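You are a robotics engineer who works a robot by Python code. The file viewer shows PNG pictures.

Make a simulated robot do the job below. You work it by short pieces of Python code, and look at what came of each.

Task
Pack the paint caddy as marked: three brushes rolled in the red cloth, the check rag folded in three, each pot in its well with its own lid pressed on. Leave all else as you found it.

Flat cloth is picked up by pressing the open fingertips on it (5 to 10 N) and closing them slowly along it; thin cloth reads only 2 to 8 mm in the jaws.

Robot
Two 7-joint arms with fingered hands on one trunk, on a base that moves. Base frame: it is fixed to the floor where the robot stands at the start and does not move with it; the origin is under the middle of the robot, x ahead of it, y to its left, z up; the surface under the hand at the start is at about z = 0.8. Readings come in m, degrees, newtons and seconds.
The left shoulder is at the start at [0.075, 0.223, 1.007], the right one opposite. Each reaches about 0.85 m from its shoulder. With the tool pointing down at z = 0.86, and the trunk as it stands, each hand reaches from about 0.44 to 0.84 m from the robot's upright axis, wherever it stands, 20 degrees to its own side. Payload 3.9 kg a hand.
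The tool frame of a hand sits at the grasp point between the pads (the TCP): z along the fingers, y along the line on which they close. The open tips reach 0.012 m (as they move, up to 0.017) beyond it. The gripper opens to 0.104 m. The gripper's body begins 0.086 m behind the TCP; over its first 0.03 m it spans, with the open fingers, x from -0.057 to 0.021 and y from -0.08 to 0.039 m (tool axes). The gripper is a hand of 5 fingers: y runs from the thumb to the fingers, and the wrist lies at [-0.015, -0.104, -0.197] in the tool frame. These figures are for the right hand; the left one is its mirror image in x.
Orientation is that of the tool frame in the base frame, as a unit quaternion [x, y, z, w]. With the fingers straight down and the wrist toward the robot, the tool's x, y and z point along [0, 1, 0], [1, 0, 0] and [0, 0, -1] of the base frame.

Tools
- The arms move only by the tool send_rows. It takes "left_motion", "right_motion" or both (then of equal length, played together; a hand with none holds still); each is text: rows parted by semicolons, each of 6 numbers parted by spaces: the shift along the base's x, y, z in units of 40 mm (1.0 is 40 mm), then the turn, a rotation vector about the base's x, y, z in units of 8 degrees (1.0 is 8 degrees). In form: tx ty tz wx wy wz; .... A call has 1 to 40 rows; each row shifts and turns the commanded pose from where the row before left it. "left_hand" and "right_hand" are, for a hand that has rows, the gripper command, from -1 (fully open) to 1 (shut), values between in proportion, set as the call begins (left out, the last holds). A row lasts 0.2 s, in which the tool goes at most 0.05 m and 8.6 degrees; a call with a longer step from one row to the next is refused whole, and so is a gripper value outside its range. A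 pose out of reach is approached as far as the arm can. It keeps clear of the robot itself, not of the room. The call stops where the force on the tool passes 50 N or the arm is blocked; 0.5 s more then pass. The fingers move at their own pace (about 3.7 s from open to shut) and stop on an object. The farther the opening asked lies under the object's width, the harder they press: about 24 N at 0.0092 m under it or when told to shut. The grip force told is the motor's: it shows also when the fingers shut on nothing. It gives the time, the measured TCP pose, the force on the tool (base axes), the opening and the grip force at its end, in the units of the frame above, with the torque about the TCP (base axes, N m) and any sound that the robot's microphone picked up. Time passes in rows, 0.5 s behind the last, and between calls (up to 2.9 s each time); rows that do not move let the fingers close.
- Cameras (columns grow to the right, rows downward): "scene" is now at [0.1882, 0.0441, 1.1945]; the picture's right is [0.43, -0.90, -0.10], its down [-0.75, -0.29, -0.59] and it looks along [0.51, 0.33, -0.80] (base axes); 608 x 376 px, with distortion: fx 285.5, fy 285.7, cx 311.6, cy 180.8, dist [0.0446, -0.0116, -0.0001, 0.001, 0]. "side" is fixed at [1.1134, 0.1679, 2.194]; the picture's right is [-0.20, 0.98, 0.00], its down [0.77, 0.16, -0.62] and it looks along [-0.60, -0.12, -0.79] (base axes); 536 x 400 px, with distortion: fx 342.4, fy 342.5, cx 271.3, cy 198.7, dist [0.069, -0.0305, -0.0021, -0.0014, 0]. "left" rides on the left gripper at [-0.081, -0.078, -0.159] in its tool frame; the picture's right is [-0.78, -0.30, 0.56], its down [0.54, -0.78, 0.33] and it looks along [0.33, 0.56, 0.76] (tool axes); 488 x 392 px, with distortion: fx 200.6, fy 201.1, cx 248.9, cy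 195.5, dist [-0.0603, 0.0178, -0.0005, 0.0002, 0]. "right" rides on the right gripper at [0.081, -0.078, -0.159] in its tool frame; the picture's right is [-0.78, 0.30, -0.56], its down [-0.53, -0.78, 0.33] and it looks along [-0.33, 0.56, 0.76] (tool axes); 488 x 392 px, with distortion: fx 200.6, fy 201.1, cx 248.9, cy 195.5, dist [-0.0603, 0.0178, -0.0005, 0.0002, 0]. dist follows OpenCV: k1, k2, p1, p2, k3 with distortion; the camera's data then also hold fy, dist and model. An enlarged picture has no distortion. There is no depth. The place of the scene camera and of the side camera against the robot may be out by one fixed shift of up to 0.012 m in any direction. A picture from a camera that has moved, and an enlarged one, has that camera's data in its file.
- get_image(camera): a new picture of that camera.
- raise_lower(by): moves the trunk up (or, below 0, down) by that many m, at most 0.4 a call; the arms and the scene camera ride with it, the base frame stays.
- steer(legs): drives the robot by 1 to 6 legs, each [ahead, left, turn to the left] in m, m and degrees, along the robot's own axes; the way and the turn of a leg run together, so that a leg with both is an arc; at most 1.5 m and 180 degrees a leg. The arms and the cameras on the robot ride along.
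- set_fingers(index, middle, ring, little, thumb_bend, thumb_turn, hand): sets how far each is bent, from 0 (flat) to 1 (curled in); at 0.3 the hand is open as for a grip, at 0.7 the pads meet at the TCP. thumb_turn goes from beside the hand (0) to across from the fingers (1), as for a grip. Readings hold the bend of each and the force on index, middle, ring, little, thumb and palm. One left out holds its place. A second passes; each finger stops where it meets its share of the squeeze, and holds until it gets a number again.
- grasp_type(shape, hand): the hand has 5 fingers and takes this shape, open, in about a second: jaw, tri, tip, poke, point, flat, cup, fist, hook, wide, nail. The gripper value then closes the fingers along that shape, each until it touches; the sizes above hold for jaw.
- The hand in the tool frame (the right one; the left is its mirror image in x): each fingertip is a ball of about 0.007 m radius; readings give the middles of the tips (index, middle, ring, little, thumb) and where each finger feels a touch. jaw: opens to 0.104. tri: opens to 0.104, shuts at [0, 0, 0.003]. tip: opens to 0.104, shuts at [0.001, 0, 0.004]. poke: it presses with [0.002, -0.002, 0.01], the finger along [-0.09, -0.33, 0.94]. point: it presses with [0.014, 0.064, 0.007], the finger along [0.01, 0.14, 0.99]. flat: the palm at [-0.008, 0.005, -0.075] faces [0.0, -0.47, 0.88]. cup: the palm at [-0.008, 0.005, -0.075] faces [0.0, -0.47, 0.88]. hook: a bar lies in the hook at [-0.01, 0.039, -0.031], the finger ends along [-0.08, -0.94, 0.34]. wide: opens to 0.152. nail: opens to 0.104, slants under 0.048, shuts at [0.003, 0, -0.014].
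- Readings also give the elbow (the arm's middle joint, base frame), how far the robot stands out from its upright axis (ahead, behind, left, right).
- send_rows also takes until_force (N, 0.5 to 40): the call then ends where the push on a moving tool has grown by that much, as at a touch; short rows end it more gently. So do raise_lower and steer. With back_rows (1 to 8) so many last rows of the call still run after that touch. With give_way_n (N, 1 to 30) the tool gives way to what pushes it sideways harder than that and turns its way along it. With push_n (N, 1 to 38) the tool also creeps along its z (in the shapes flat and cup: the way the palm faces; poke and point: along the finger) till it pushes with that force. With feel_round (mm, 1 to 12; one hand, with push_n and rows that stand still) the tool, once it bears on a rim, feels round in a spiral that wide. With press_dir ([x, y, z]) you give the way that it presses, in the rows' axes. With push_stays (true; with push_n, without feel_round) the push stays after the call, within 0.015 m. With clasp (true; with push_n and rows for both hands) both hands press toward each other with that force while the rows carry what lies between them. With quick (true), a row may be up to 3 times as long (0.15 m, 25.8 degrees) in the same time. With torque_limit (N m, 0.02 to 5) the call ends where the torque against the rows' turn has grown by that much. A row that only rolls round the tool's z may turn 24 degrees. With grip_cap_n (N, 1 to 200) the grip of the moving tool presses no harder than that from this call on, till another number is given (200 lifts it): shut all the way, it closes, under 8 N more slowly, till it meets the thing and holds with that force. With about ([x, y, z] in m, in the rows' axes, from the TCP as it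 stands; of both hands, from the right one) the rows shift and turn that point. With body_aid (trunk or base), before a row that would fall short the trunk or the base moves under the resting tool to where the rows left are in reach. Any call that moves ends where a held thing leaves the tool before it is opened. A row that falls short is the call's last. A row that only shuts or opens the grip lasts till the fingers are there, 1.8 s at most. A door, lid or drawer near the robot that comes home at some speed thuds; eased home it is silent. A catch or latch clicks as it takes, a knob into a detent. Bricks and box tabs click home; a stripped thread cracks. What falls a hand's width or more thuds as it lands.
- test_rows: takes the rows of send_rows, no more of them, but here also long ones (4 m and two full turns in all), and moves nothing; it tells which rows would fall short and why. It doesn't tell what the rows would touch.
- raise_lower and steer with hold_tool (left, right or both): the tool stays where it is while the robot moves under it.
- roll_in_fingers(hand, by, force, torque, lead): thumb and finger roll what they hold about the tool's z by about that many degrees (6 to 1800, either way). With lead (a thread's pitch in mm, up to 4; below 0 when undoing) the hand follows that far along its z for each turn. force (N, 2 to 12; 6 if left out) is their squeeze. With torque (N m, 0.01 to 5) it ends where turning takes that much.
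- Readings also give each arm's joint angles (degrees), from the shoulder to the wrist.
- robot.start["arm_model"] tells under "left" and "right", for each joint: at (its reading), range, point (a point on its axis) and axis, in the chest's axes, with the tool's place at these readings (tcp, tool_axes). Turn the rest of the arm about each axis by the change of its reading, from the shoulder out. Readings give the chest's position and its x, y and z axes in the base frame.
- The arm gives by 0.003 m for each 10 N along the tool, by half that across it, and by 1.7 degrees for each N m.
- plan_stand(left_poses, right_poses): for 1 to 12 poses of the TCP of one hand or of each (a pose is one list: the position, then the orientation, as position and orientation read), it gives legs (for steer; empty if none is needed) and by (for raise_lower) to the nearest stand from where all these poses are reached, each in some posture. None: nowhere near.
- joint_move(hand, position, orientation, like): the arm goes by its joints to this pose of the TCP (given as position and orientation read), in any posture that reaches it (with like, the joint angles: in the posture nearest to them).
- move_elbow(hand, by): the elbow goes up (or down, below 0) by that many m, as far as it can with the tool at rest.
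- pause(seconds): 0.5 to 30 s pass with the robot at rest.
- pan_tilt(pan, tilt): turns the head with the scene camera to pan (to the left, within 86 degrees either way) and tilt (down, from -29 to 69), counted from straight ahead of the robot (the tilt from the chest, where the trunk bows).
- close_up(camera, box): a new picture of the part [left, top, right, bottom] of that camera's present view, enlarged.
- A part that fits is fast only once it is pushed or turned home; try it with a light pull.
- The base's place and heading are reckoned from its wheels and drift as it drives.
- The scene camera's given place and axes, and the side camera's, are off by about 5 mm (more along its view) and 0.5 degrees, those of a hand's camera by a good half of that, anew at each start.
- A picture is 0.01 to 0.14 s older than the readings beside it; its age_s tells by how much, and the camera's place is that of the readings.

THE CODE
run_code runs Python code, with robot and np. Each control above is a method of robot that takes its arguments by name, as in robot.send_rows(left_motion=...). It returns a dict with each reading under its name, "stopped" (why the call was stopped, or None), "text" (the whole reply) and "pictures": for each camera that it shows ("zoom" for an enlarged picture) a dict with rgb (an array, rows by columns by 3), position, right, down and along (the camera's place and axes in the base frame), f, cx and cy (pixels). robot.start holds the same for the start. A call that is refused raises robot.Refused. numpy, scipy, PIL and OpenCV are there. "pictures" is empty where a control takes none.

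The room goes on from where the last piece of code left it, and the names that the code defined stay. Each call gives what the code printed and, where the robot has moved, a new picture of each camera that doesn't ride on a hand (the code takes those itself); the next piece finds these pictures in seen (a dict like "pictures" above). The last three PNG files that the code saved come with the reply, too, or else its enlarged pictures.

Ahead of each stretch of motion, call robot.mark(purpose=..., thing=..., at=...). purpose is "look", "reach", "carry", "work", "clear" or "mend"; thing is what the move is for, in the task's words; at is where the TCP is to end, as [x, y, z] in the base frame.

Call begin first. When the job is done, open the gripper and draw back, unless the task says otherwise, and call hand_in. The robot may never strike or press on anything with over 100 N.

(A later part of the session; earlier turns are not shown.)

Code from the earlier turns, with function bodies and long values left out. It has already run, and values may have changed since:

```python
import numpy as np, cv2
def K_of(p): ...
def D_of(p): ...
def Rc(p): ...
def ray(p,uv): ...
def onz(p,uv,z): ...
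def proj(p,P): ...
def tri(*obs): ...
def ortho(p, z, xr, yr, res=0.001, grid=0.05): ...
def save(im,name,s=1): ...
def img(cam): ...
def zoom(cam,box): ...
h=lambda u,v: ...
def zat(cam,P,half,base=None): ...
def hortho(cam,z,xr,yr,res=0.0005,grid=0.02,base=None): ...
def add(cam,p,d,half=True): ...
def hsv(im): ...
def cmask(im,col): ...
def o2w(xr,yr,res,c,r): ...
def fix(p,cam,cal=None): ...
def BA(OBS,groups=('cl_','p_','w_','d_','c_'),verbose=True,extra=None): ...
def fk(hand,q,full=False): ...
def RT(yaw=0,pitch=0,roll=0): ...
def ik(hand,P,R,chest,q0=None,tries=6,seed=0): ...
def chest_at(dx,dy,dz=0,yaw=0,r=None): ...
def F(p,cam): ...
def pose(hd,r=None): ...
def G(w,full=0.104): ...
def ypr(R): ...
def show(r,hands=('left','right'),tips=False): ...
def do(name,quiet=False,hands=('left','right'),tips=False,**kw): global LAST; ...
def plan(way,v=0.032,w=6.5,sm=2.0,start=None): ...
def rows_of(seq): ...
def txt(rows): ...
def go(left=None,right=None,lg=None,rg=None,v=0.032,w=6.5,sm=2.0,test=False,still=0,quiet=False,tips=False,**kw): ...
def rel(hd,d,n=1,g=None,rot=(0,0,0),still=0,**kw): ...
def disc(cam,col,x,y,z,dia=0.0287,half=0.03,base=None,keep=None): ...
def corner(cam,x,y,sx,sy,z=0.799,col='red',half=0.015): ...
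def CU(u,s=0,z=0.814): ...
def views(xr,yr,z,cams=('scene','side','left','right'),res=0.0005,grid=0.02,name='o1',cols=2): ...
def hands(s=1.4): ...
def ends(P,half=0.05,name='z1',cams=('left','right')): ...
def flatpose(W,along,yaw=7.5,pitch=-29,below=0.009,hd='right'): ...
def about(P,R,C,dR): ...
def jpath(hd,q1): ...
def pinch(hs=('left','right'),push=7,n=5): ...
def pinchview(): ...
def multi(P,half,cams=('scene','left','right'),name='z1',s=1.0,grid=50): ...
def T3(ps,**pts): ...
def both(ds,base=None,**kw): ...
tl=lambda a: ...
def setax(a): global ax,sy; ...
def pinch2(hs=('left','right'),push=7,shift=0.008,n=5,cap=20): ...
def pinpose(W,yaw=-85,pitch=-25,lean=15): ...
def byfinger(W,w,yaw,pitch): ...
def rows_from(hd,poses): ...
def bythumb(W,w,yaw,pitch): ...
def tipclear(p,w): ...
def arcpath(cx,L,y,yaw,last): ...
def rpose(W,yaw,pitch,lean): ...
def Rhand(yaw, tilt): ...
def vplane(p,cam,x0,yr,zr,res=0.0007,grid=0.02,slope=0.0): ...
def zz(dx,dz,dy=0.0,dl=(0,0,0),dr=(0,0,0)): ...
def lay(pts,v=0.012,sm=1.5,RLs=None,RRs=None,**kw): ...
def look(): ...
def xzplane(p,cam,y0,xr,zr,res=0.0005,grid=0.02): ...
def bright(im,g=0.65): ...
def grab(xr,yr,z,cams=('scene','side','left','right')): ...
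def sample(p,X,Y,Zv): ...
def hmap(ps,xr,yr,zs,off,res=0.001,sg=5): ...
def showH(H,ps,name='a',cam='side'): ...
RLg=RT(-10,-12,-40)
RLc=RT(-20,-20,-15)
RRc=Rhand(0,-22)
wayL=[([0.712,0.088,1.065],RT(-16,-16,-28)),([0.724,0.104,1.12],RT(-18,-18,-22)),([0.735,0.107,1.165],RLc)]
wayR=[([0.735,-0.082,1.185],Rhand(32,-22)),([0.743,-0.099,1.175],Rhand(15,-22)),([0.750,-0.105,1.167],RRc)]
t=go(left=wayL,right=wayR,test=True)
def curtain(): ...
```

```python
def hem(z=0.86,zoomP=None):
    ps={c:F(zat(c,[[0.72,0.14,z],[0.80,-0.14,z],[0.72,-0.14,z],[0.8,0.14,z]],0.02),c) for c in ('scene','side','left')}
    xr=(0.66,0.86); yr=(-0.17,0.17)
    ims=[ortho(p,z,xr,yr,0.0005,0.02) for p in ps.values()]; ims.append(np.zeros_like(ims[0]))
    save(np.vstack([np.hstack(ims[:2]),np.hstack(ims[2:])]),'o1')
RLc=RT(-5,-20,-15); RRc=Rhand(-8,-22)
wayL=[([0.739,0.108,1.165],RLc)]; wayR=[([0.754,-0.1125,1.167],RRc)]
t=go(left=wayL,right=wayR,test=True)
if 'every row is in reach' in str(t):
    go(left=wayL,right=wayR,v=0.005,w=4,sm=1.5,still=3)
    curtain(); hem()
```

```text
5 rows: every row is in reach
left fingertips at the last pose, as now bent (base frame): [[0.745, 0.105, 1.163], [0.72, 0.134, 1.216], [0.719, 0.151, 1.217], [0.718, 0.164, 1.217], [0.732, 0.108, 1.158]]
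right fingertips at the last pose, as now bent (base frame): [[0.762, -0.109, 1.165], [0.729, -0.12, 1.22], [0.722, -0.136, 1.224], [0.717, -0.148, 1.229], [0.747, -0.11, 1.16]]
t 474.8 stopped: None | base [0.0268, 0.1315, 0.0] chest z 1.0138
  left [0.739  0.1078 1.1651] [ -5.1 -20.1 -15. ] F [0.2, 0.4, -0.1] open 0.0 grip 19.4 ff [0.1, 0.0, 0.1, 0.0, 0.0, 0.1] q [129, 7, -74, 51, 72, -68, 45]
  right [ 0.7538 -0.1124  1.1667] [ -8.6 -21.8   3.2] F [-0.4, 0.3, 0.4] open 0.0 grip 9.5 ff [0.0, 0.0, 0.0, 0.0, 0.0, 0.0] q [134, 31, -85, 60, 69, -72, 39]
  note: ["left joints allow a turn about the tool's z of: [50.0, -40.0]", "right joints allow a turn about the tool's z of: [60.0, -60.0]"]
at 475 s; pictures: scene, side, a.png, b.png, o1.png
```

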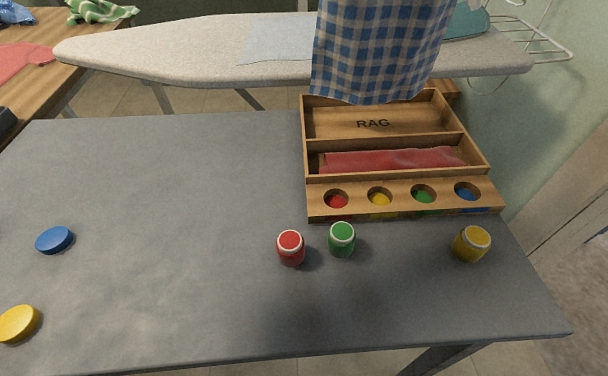

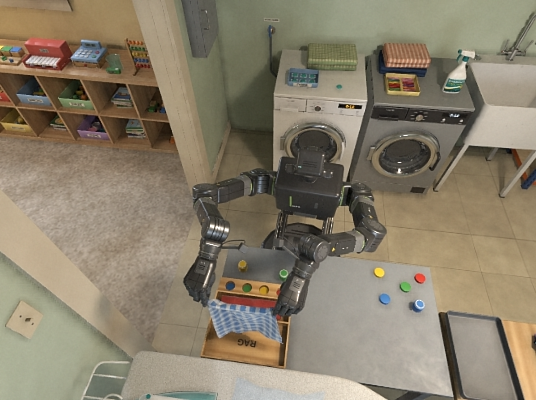

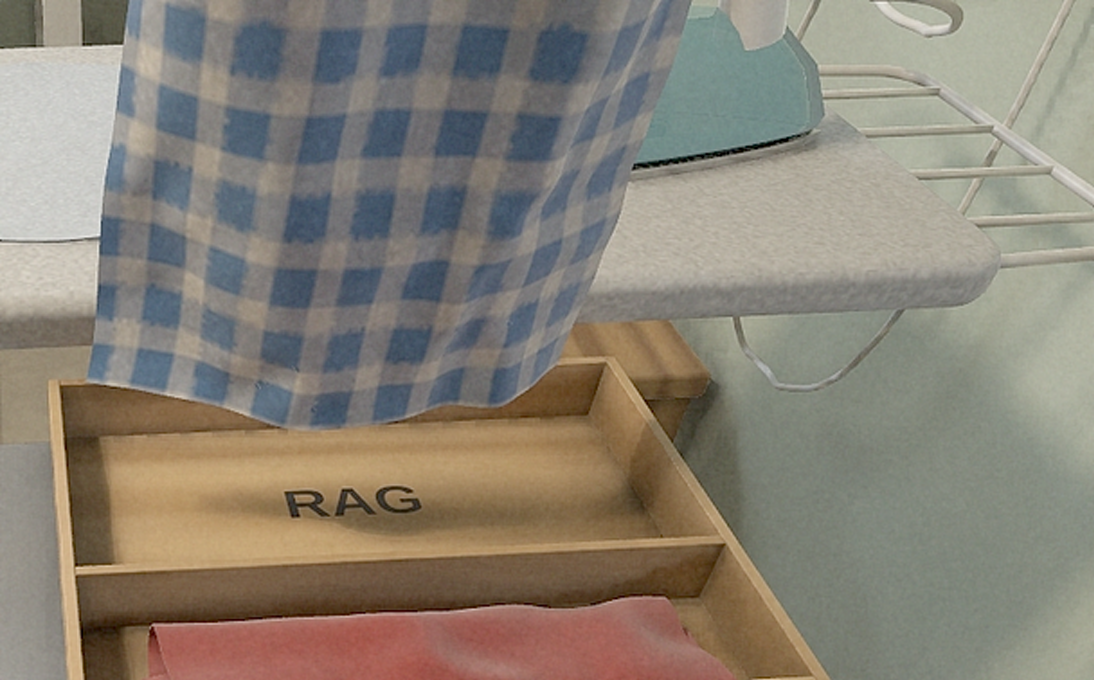

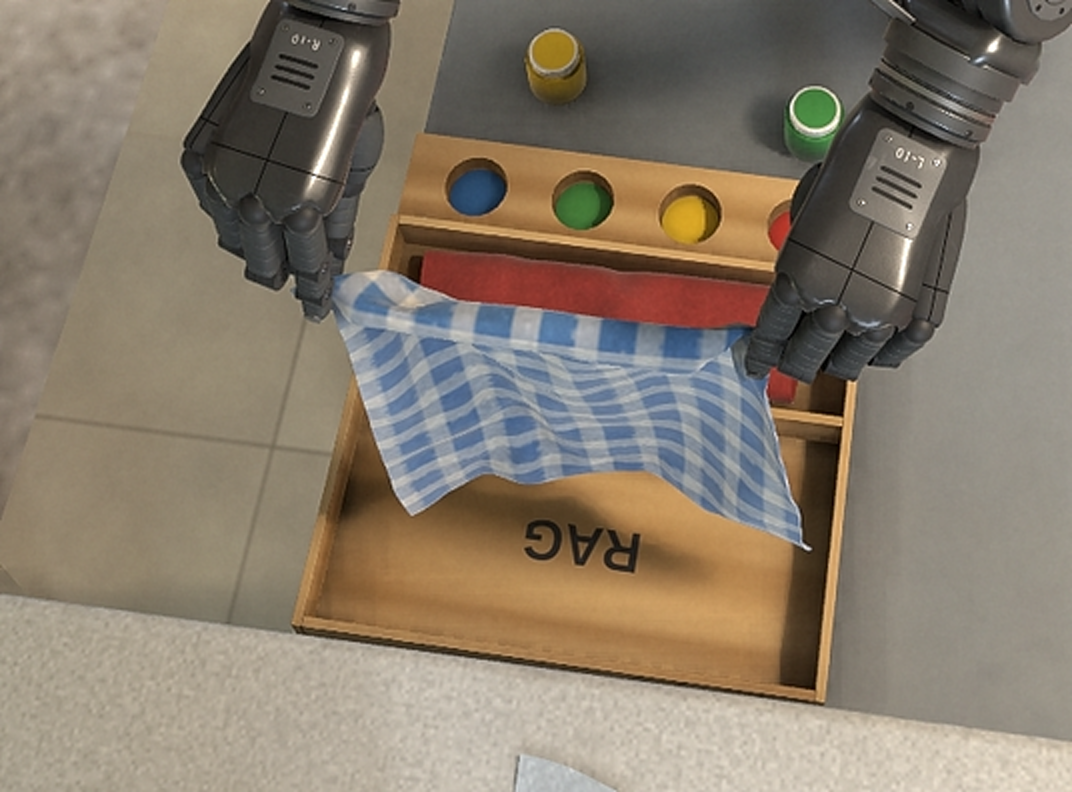

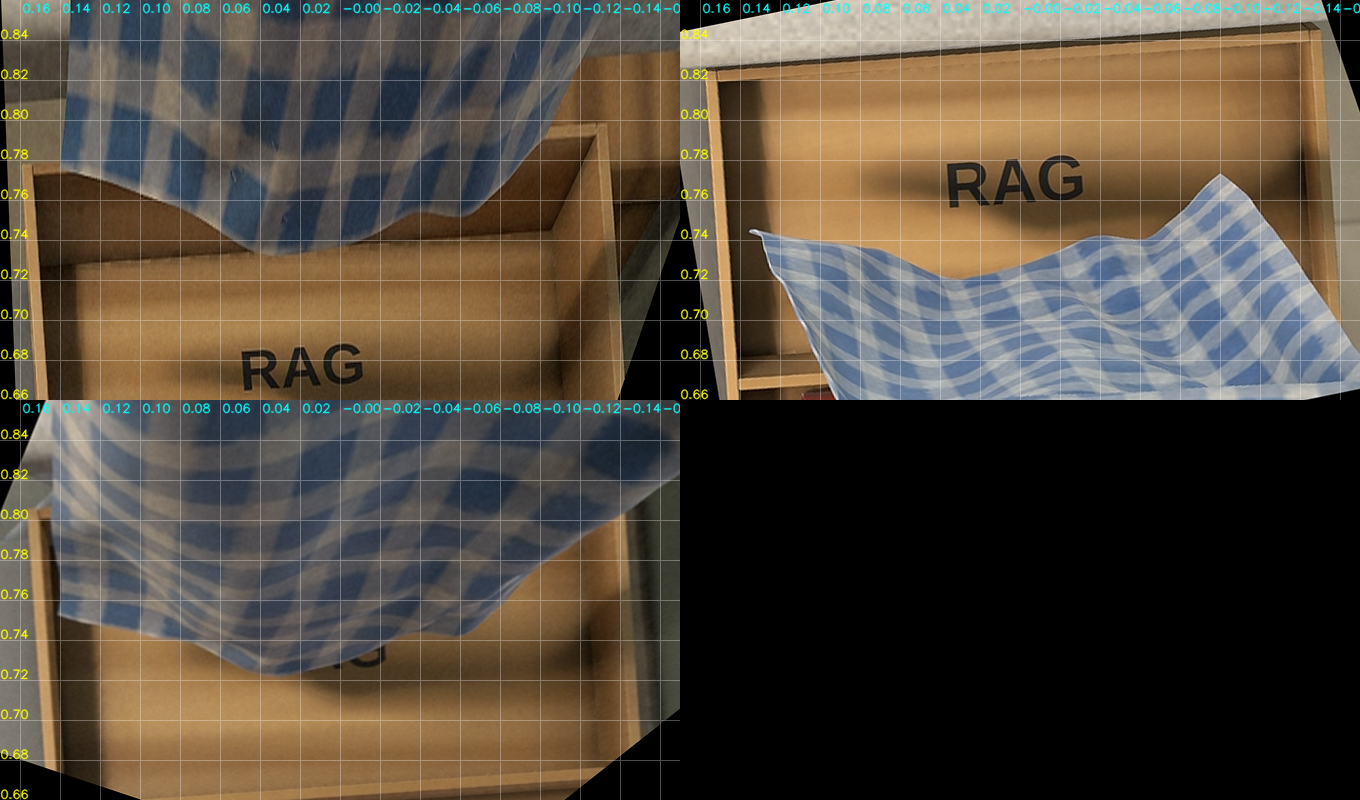

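```python
def pp(xc,z,y0=-0.010,hw=0.114,dzl=-0.004):
    return np.array([xc-0.008,y0+hw,z+dzl]),np.array([xc+0.008,y0-hw,z-dzl])
RLc=RT(-5,-28,-15); RRc=Rhand(-5,-28)
pts=[pp(0.770,1.15,-0.012),pp(0.778,1.124,-0.012),pp(0.812,1.112,-0.008)]
t=go(left=[(p[0],RLc) for p in pts],right=[(p[1],RRc) for p in pts],test=True)
robot.mark(purpose='work',thing='check rag: fold in three',at=list(pts[-1][0]))
if 'every row is in reach' in str(t):
    go(left=[(p[0],RLc) for p in pts],right=[(p[1],RRc) for p in pts],v=0.011,sm=2,still=2)
    curtain(); hem(0.815)
```

```text
6 rows: every row is in reach
left fingertips at the last pose, as now bent (base frame): [[0.81, 0.103, 1.106], [0.778, 0.132, 1.155], [0.777, 0.15, 1.157], [0.776, 0.163, 1.156], [0.798, 0.105, 1.101]]
right fingertips at the last pose, as now bent (base frame): [[0.828, -0.118, 1.115], [0.79, -0.13, 1.167], [0.784, -0.146, 1.17], [0.779, -0.158, 1.175], [0.814, -0.12, 1.109]]
t 477.8 stopped: None | base [0.0268, 0.1315, 0.0] chest z 1.0128
  left [0.8035 0.1058 1.108 ] [ -5.1 -27.9 -15.2] F [-0.2, 0.1, -0.1] open 0.0 grip 20.1 ff [0.0, 0.0, 0.0, 0.0, 0.0, 0.0] q [121, 6, -77, 49, 62, -53, 46]
  right [ 0.8206 -0.1212  1.1159] [ -5.8 -27.8   2.9] F [-0.6, 0.5, 0.3] open 0.0 grip 9.2 ff [0.0, 0.0, 0.1, 0.1, 0.1, 0.0] q [127, 30, -87, 54, 65, -57, 37]
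  note: ["left joints allow a turn about the tool's z of: [40.0, -40.0]", "right joints allow a turn about the tool's z of: [60.0, -40.0]"]
at 478 s; pictures: scene, side, a.png, b.png, o1.png
```

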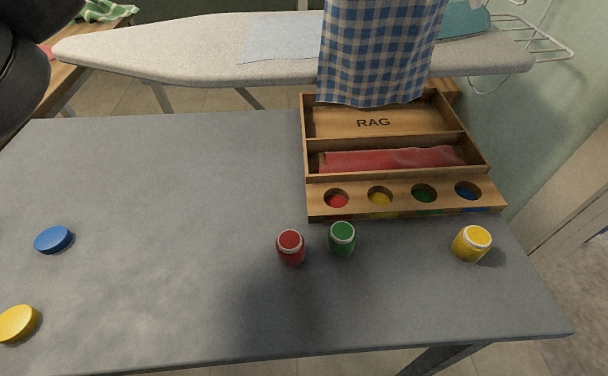

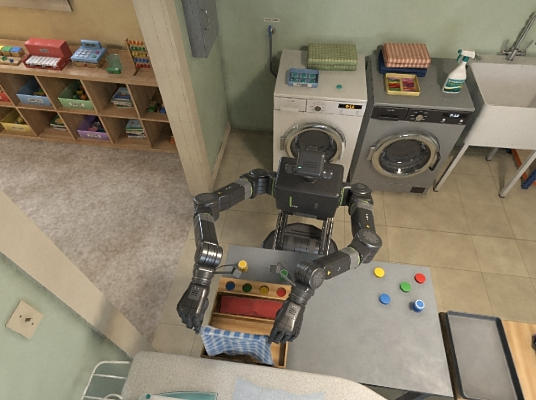

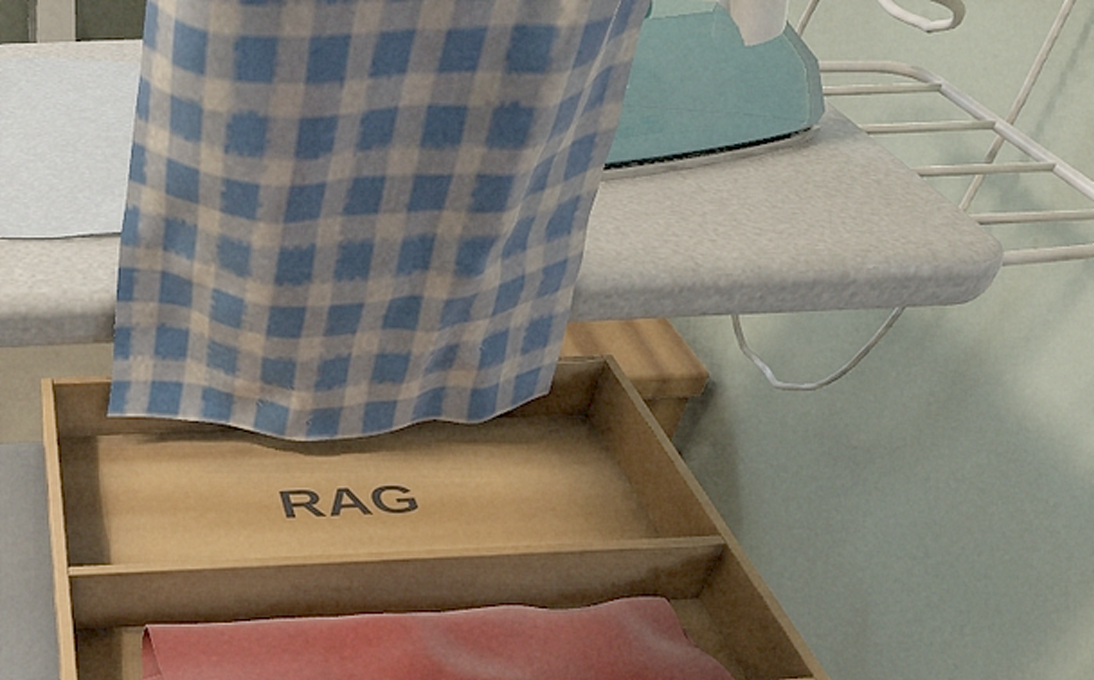

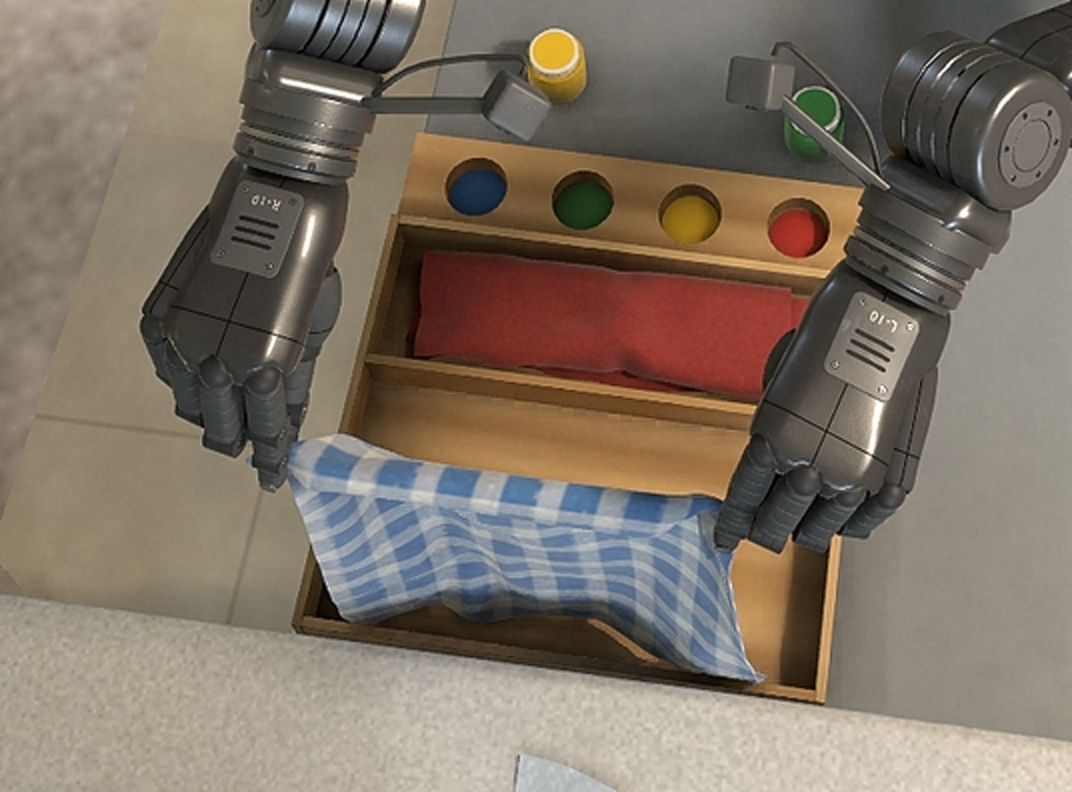

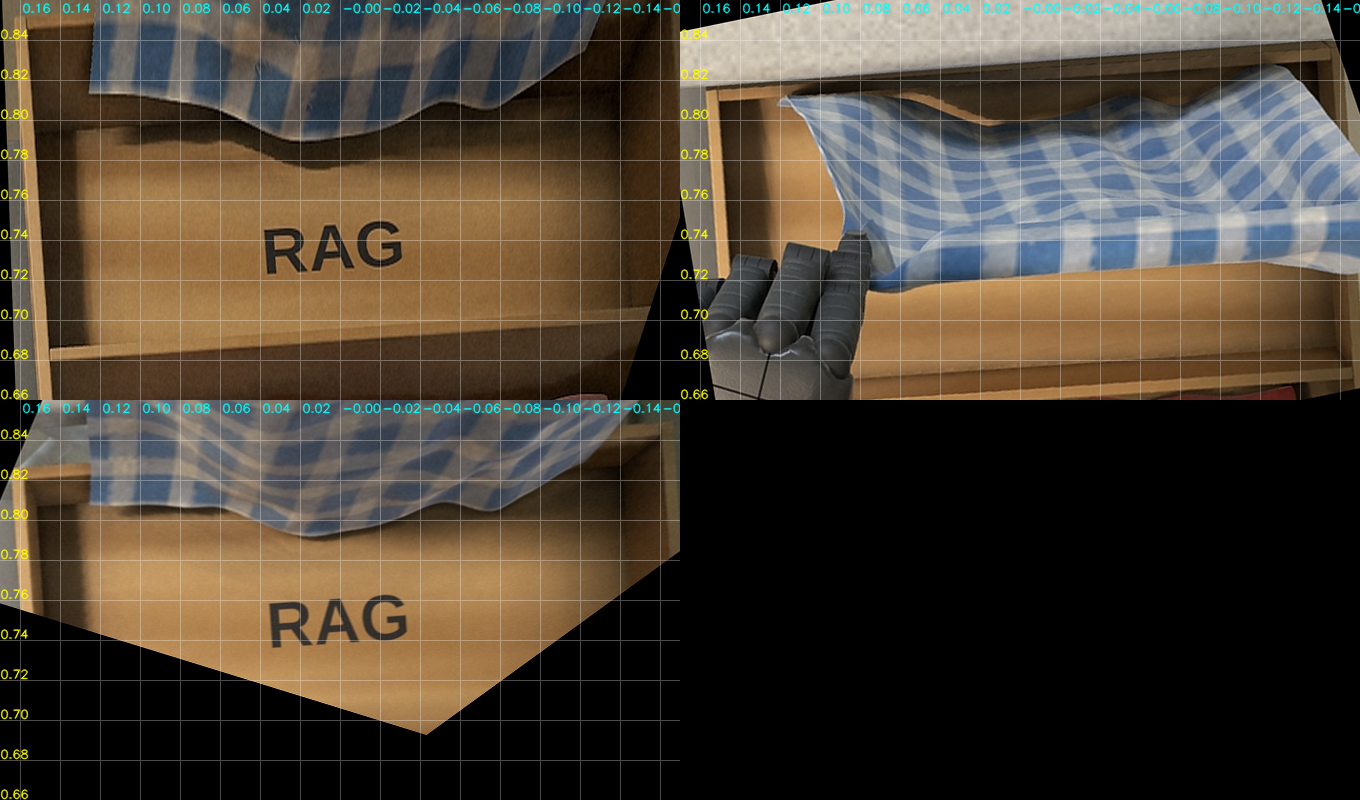

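```python
def lay2(pts,RLs=None,RRs=None,v=0.012,sm=1.5,**kw):
    return go(left=[(p[0],RLs[i] if RLs else None) for i,p in enumerate(pts)],right=[(p[1],RRs[i] if RRs else None) for i,p in enumerate(pts)],v=v,sm=sm,still=1,**kw)
pts=[pp(0.811,1.100,-0.008),pp(0.775,1.090,-0.009),pp(0.735,1.052,-0.011),pp(0.700,1.016,-0.013)]
robot.mark(purpose='work',thing='check rag: fold in three',at=list(pts[-1][0]))
lay2(pts)
look(); views((0.65,0.85),(-0.17,0.17),0.808,res=0.0005)
```

```text
t 482.1 stopped: None | base [0.0268, 0.1315, 0.0] chest z 1.0133
  left [0.6925 0.1011 1.0116] [ -5.1 -27.8 -15.2] F [0.0, 0.2, 0.0] open 0.0 grip 20.0 ff [0.0, 0.0, 0.0, 0.1, 0.0, 0.1] q [115, 22, -83, 93, 45, -63, 78]
  right [ 0.7076 -0.1274  1.0202] [ -5.8 -27.8   2.9] F [-0.5, 0.6, 0.3] open 0.0 grip 8.7 ff [0.0, 0.0, 0.0, 0.0, 0.0, 0.0] q [123, 52, -91, 99, 52, -62, 62]
  note: ["left joints allow a turn about the tool's z of: [40.0, -110.0]", "right joints allow a turn about the tool's z of: [140.0, -130.0]"]
at 482 s; pictures: scene, side, a.png, b.png, o1.png
```

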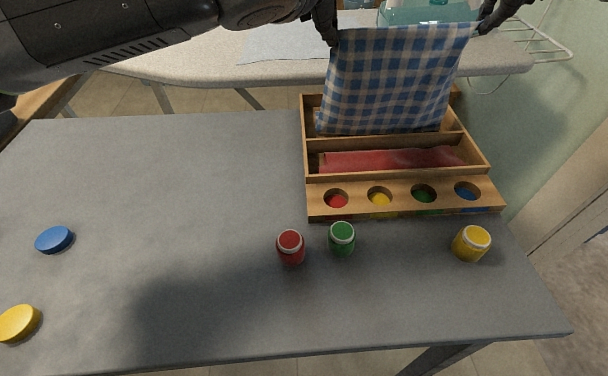

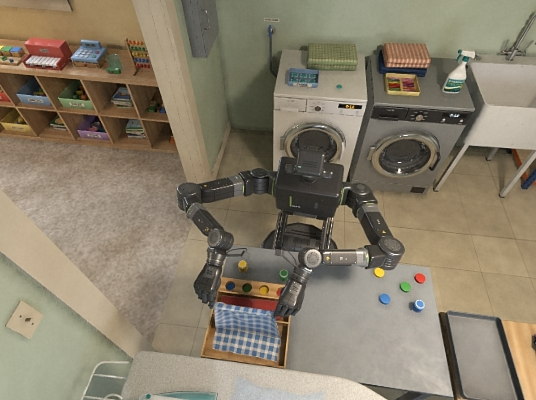

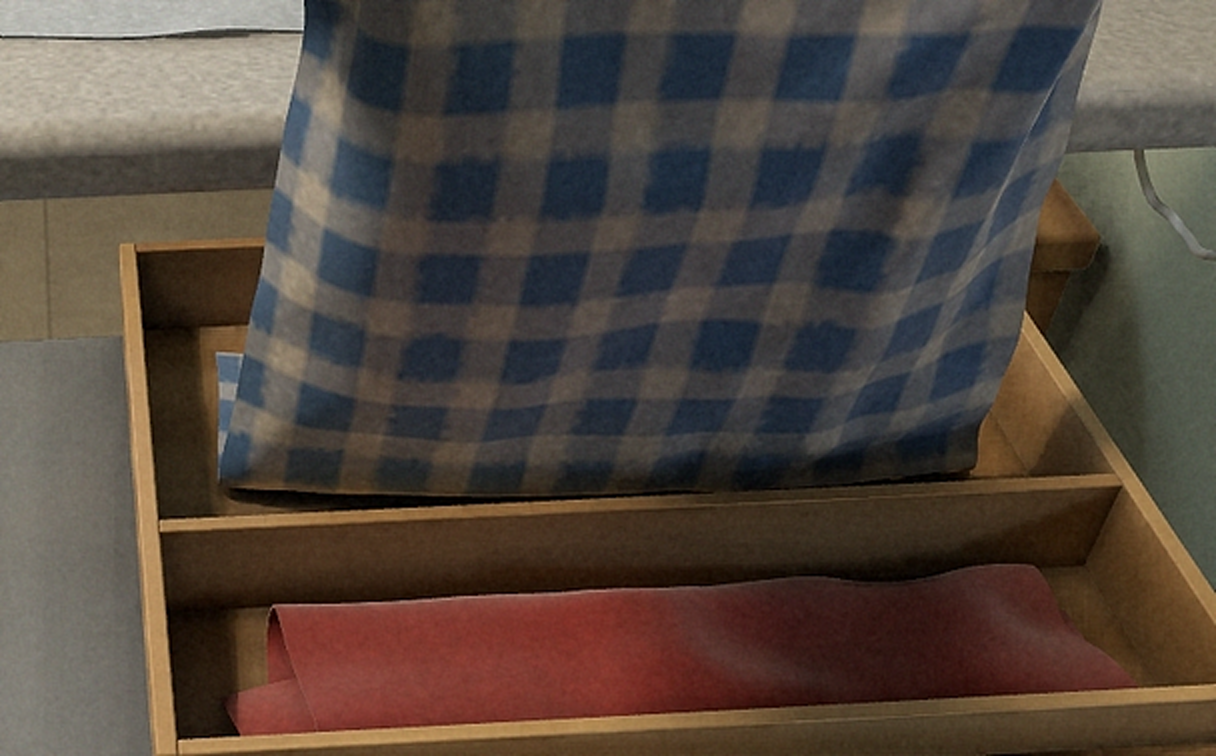

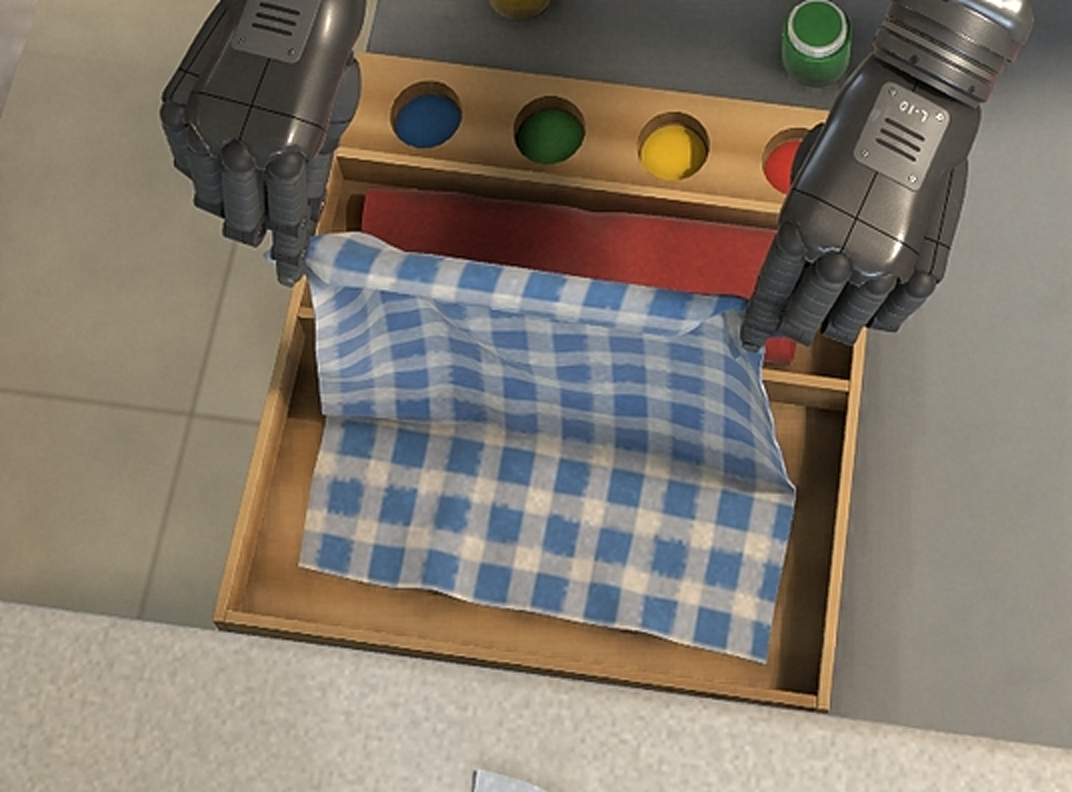

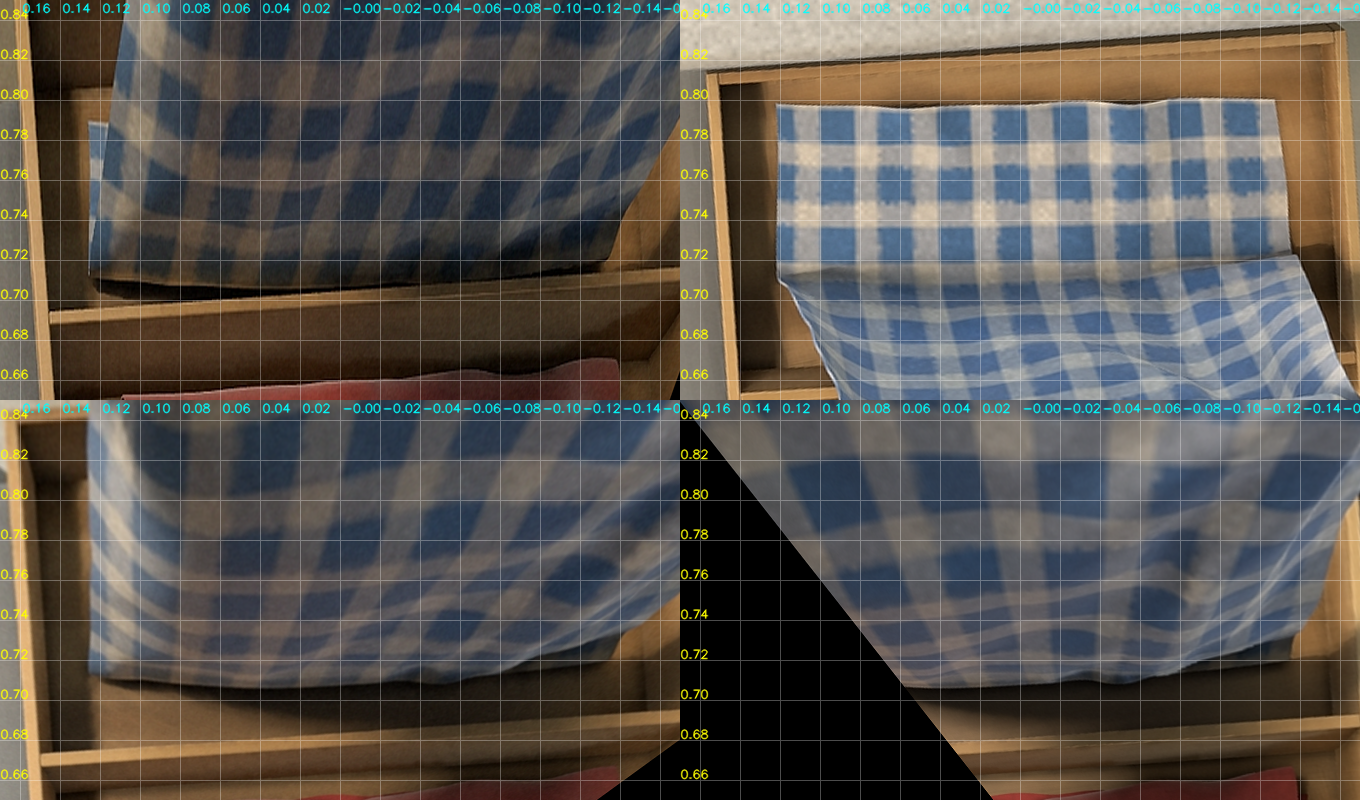

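```python
def pq(xc,z,y0=-0.006,hw=0.114,dzl=-0.004,dx=0.003):
    return np.array([xc-dx,y0+hw,z+dzl]),np.array([xc+dx,y0-hw,z-dzl])
pts=[pq(0.697,1.010,-0.012,dx=0.005),pq(0.728,0.997,-0.011),pq(0.768,0.957,-0.010),pq(0.798,0.932,-0.009),pq(0.797,0.904,-0.009)]
t=go(left=[(p[0],RLc) for p in pts],right=[(p[1],RRc) for p in pts],test=True)
robot.mark(purpose='work',thing='check rag: fold in three',at=list(pts[-1][0]))
if 'every row is in reach' in str(t):
    lay2(pts)
    look(); views((0.65,0.85),(-0.17,0.17),0.815,res=0.0005)
```

```text
8 rows: every row is in reach
left fingertips at the last pose, as now bent (base frame): [[0.8, 0.102, 0.899], [0.768, 0.131, 0.947], [0.767, 0.149, 0.949], [0.766, 0.162, 0.949], [0.789, 0.105, 0.893]]
right fingertips at the last pose, as now bent (base frame): [[0.808, -0.119, 0.906], [0.77, -0.131, 0.959], [0.763, -0.147, 0.962], [0.759, -0.159, 0.966], [0.794, -0.121, 0.9]]
t 486.2 stopped: None | base [0.0268, 0.1315, 0.0] chest z 1.0135
  left [0.7938 0.1054 0.9   ] [ -5.1 -27.8 -15.2] F [0.2, 0.6, -0.1] open 0.0 grip 19.8 ff [0.0, 0.0, 0.0, 0.0, 0.1, 0.0] q [104, 16, -88, 70, 38, -43, 74]
  right [ 0.8005 -0.1225  0.9077] [ -5.8 -27.8   2.9] F [-0.6, 0.2, 0.4] open 0.0 grip 9.1 ff [0.0, 0.1, 0.1, 0.0, 0.0, 0.0] q [109, 42, -94, 80, 40, -47, 66]
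  note: ["left joints allow a turn about the tool's z of: [20.0, -80.0]", "right joints allow a turn about the tool's z of: [100.0, -20.0]"]
at 486 s; pictures: scene, side, a.png, b.png, o1.png
```

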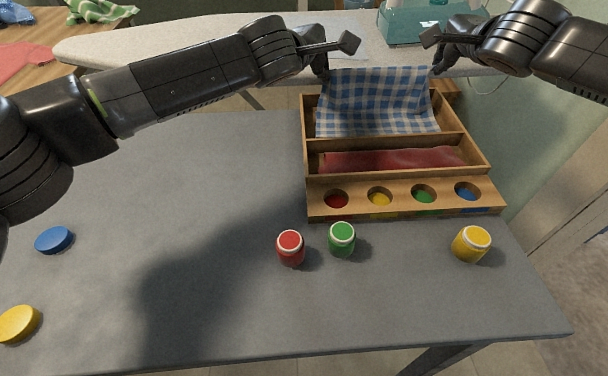

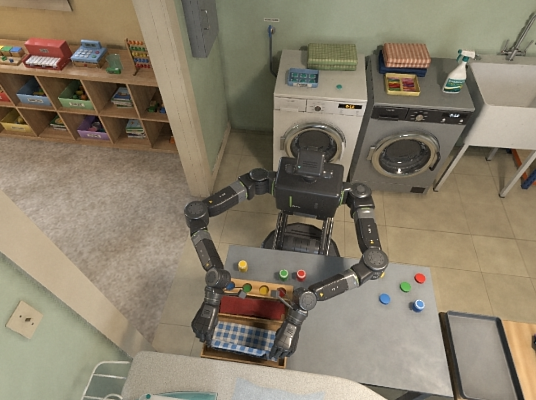

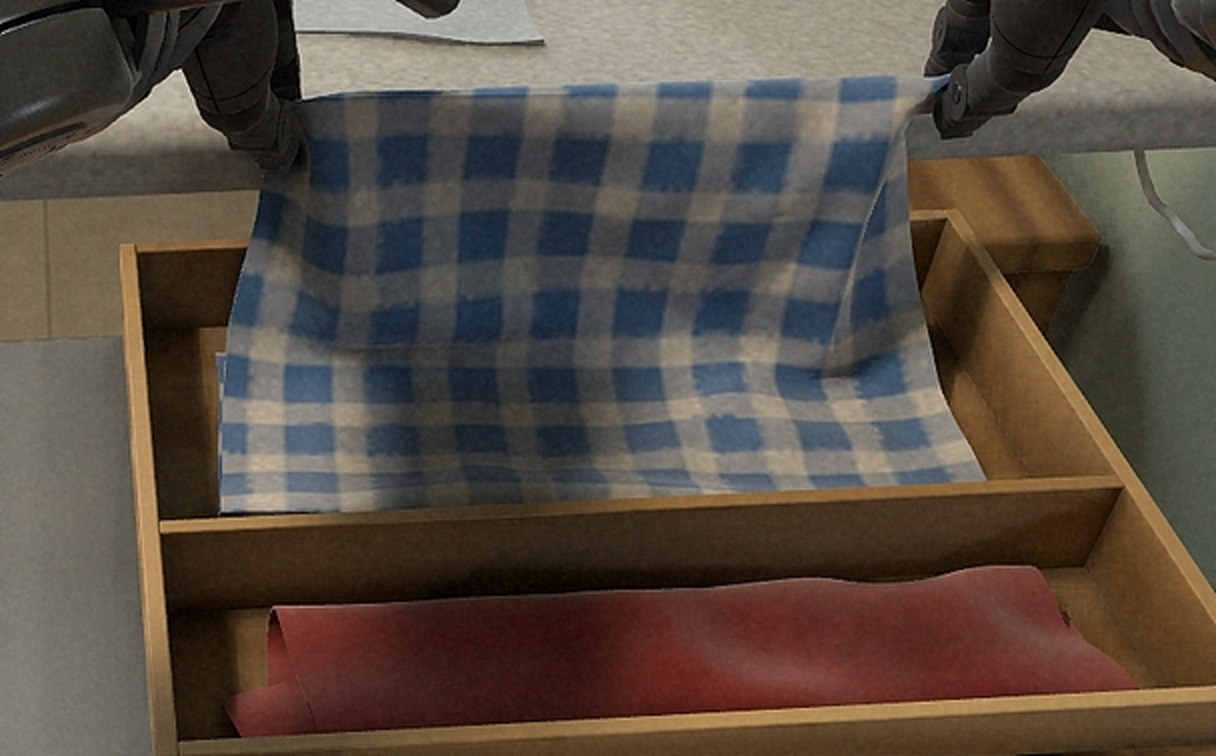

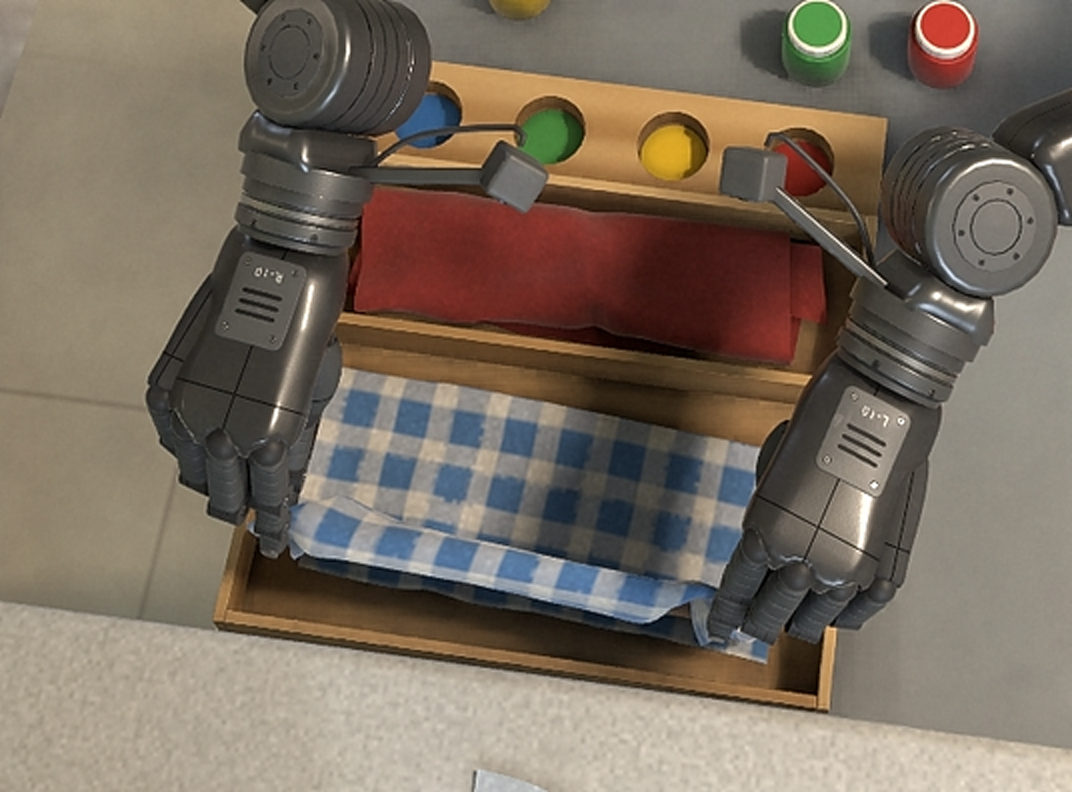

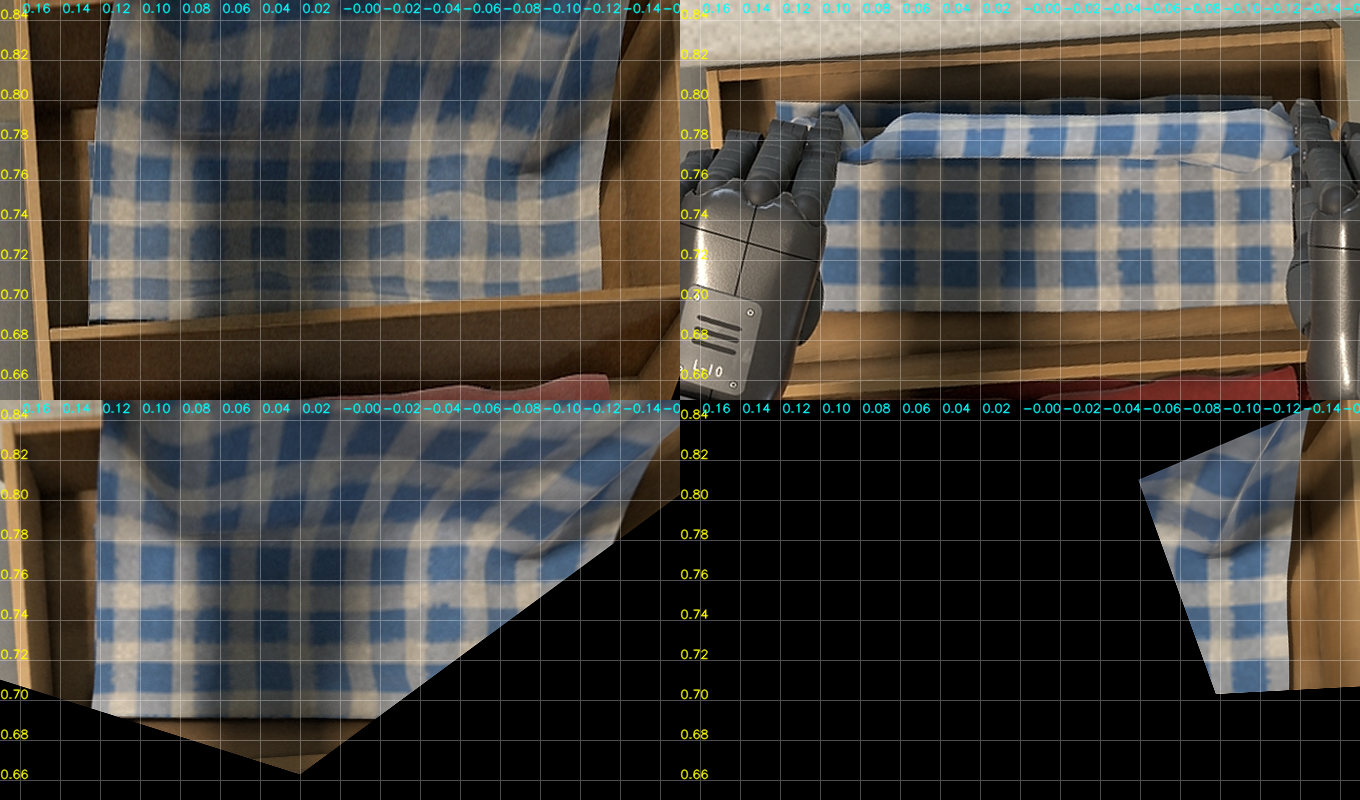

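```python
Ls=[([0.789,0.105,0.886],RT(-5,-26,-15)),([0.766,0.105,0.872],RT(-6,-18,-15)),([0.743,0.105,0.853],RT(-7,-10,-15)),([0.731,0.105,0.831],RT(-8,-4,-15))]
Rs=[([0.793,-0.1225,0.894],Rhand(-5,-26)),([0.766,-0.1225,0.880],Rhand(-2,-18)),([0.740,-0.1225,0.858],RT(2,-10,-4)),([0.725,-0.1225,0.833],RT(4,-4,-8))]
t=go(left=Ls,right=Rs,test=True)
robot.mark(purpose='work',thing='check rag: fold in three',at=Ls[-1][0])
if 'every row is in reach' in str(t):
    go(left=Ls,right=Rs,v=0.011,w=4,sm=1.5,still=1)
    a=zat('right',[0.74,-0.1,0.82],0.06); b=zat('left',[0.74,0.09,0.82],0.06); c=zat('scene',[0.75,0.0,0.83],0.125)
    save(bright(np.hstack([a['rgb'],b['rgb']])),'a',1.4); save(bright(c['rgb']),'b',1.8)
    views((0.65,0.85),(-0.17,0.17),0.82,res=0.0005)
```

```text
7 rows: every row is in reach
left fingertips at the last pose, as now bent (base frame): [[0.736, 0.102, 0.827], [0.728, 0.129, 0.886], [0.729, 0.147, 0.888], [0.728, 0.16, 0.889], [0.723, 0.105, 0.827]]
right fingertips at the last pose, as now bent (base frame): [[0.731, -0.119, 0.828], [0.719, -0.124, 0.893], [0.716, -0.139, 0.901], [0.716, -0.15, 0.908], [0.716, -0.123, 0.829]]
t 488.9 stopped: None | base [0.0268, 0.1315, 0.0] chest z 1.013
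  left [0.7307 0.105  0.8312] [ -7.9  -4.2 -15.1] F [0.3, 0.0, -0.3] open 0.0 grip 19.9 ff [0.0, 0.1, 0.1, 0.0, 0.0, 0.1] q [103, 15, -88, 69, 65, -54, 58]
  right [ 0.7252 -0.1227  0.833 ] [ 4.2 -3.9 -8.3] F [-0.1, 0.3, 0.6] open 0.0 grip 9.5 ff [0.0, 0.0, 0.0, 0.1, 0.0, 0.1] q [112, 42, -100, 83, 63, -60, 44]
  note: ["left joints allow a turn about the tool's z of: [70.0, -70.0]", "right joints allow a turn about the tool's z of: [110.0, -80.0]"]
at 489 s; pictures: scene, side, a.png, b.png, o1.png
```

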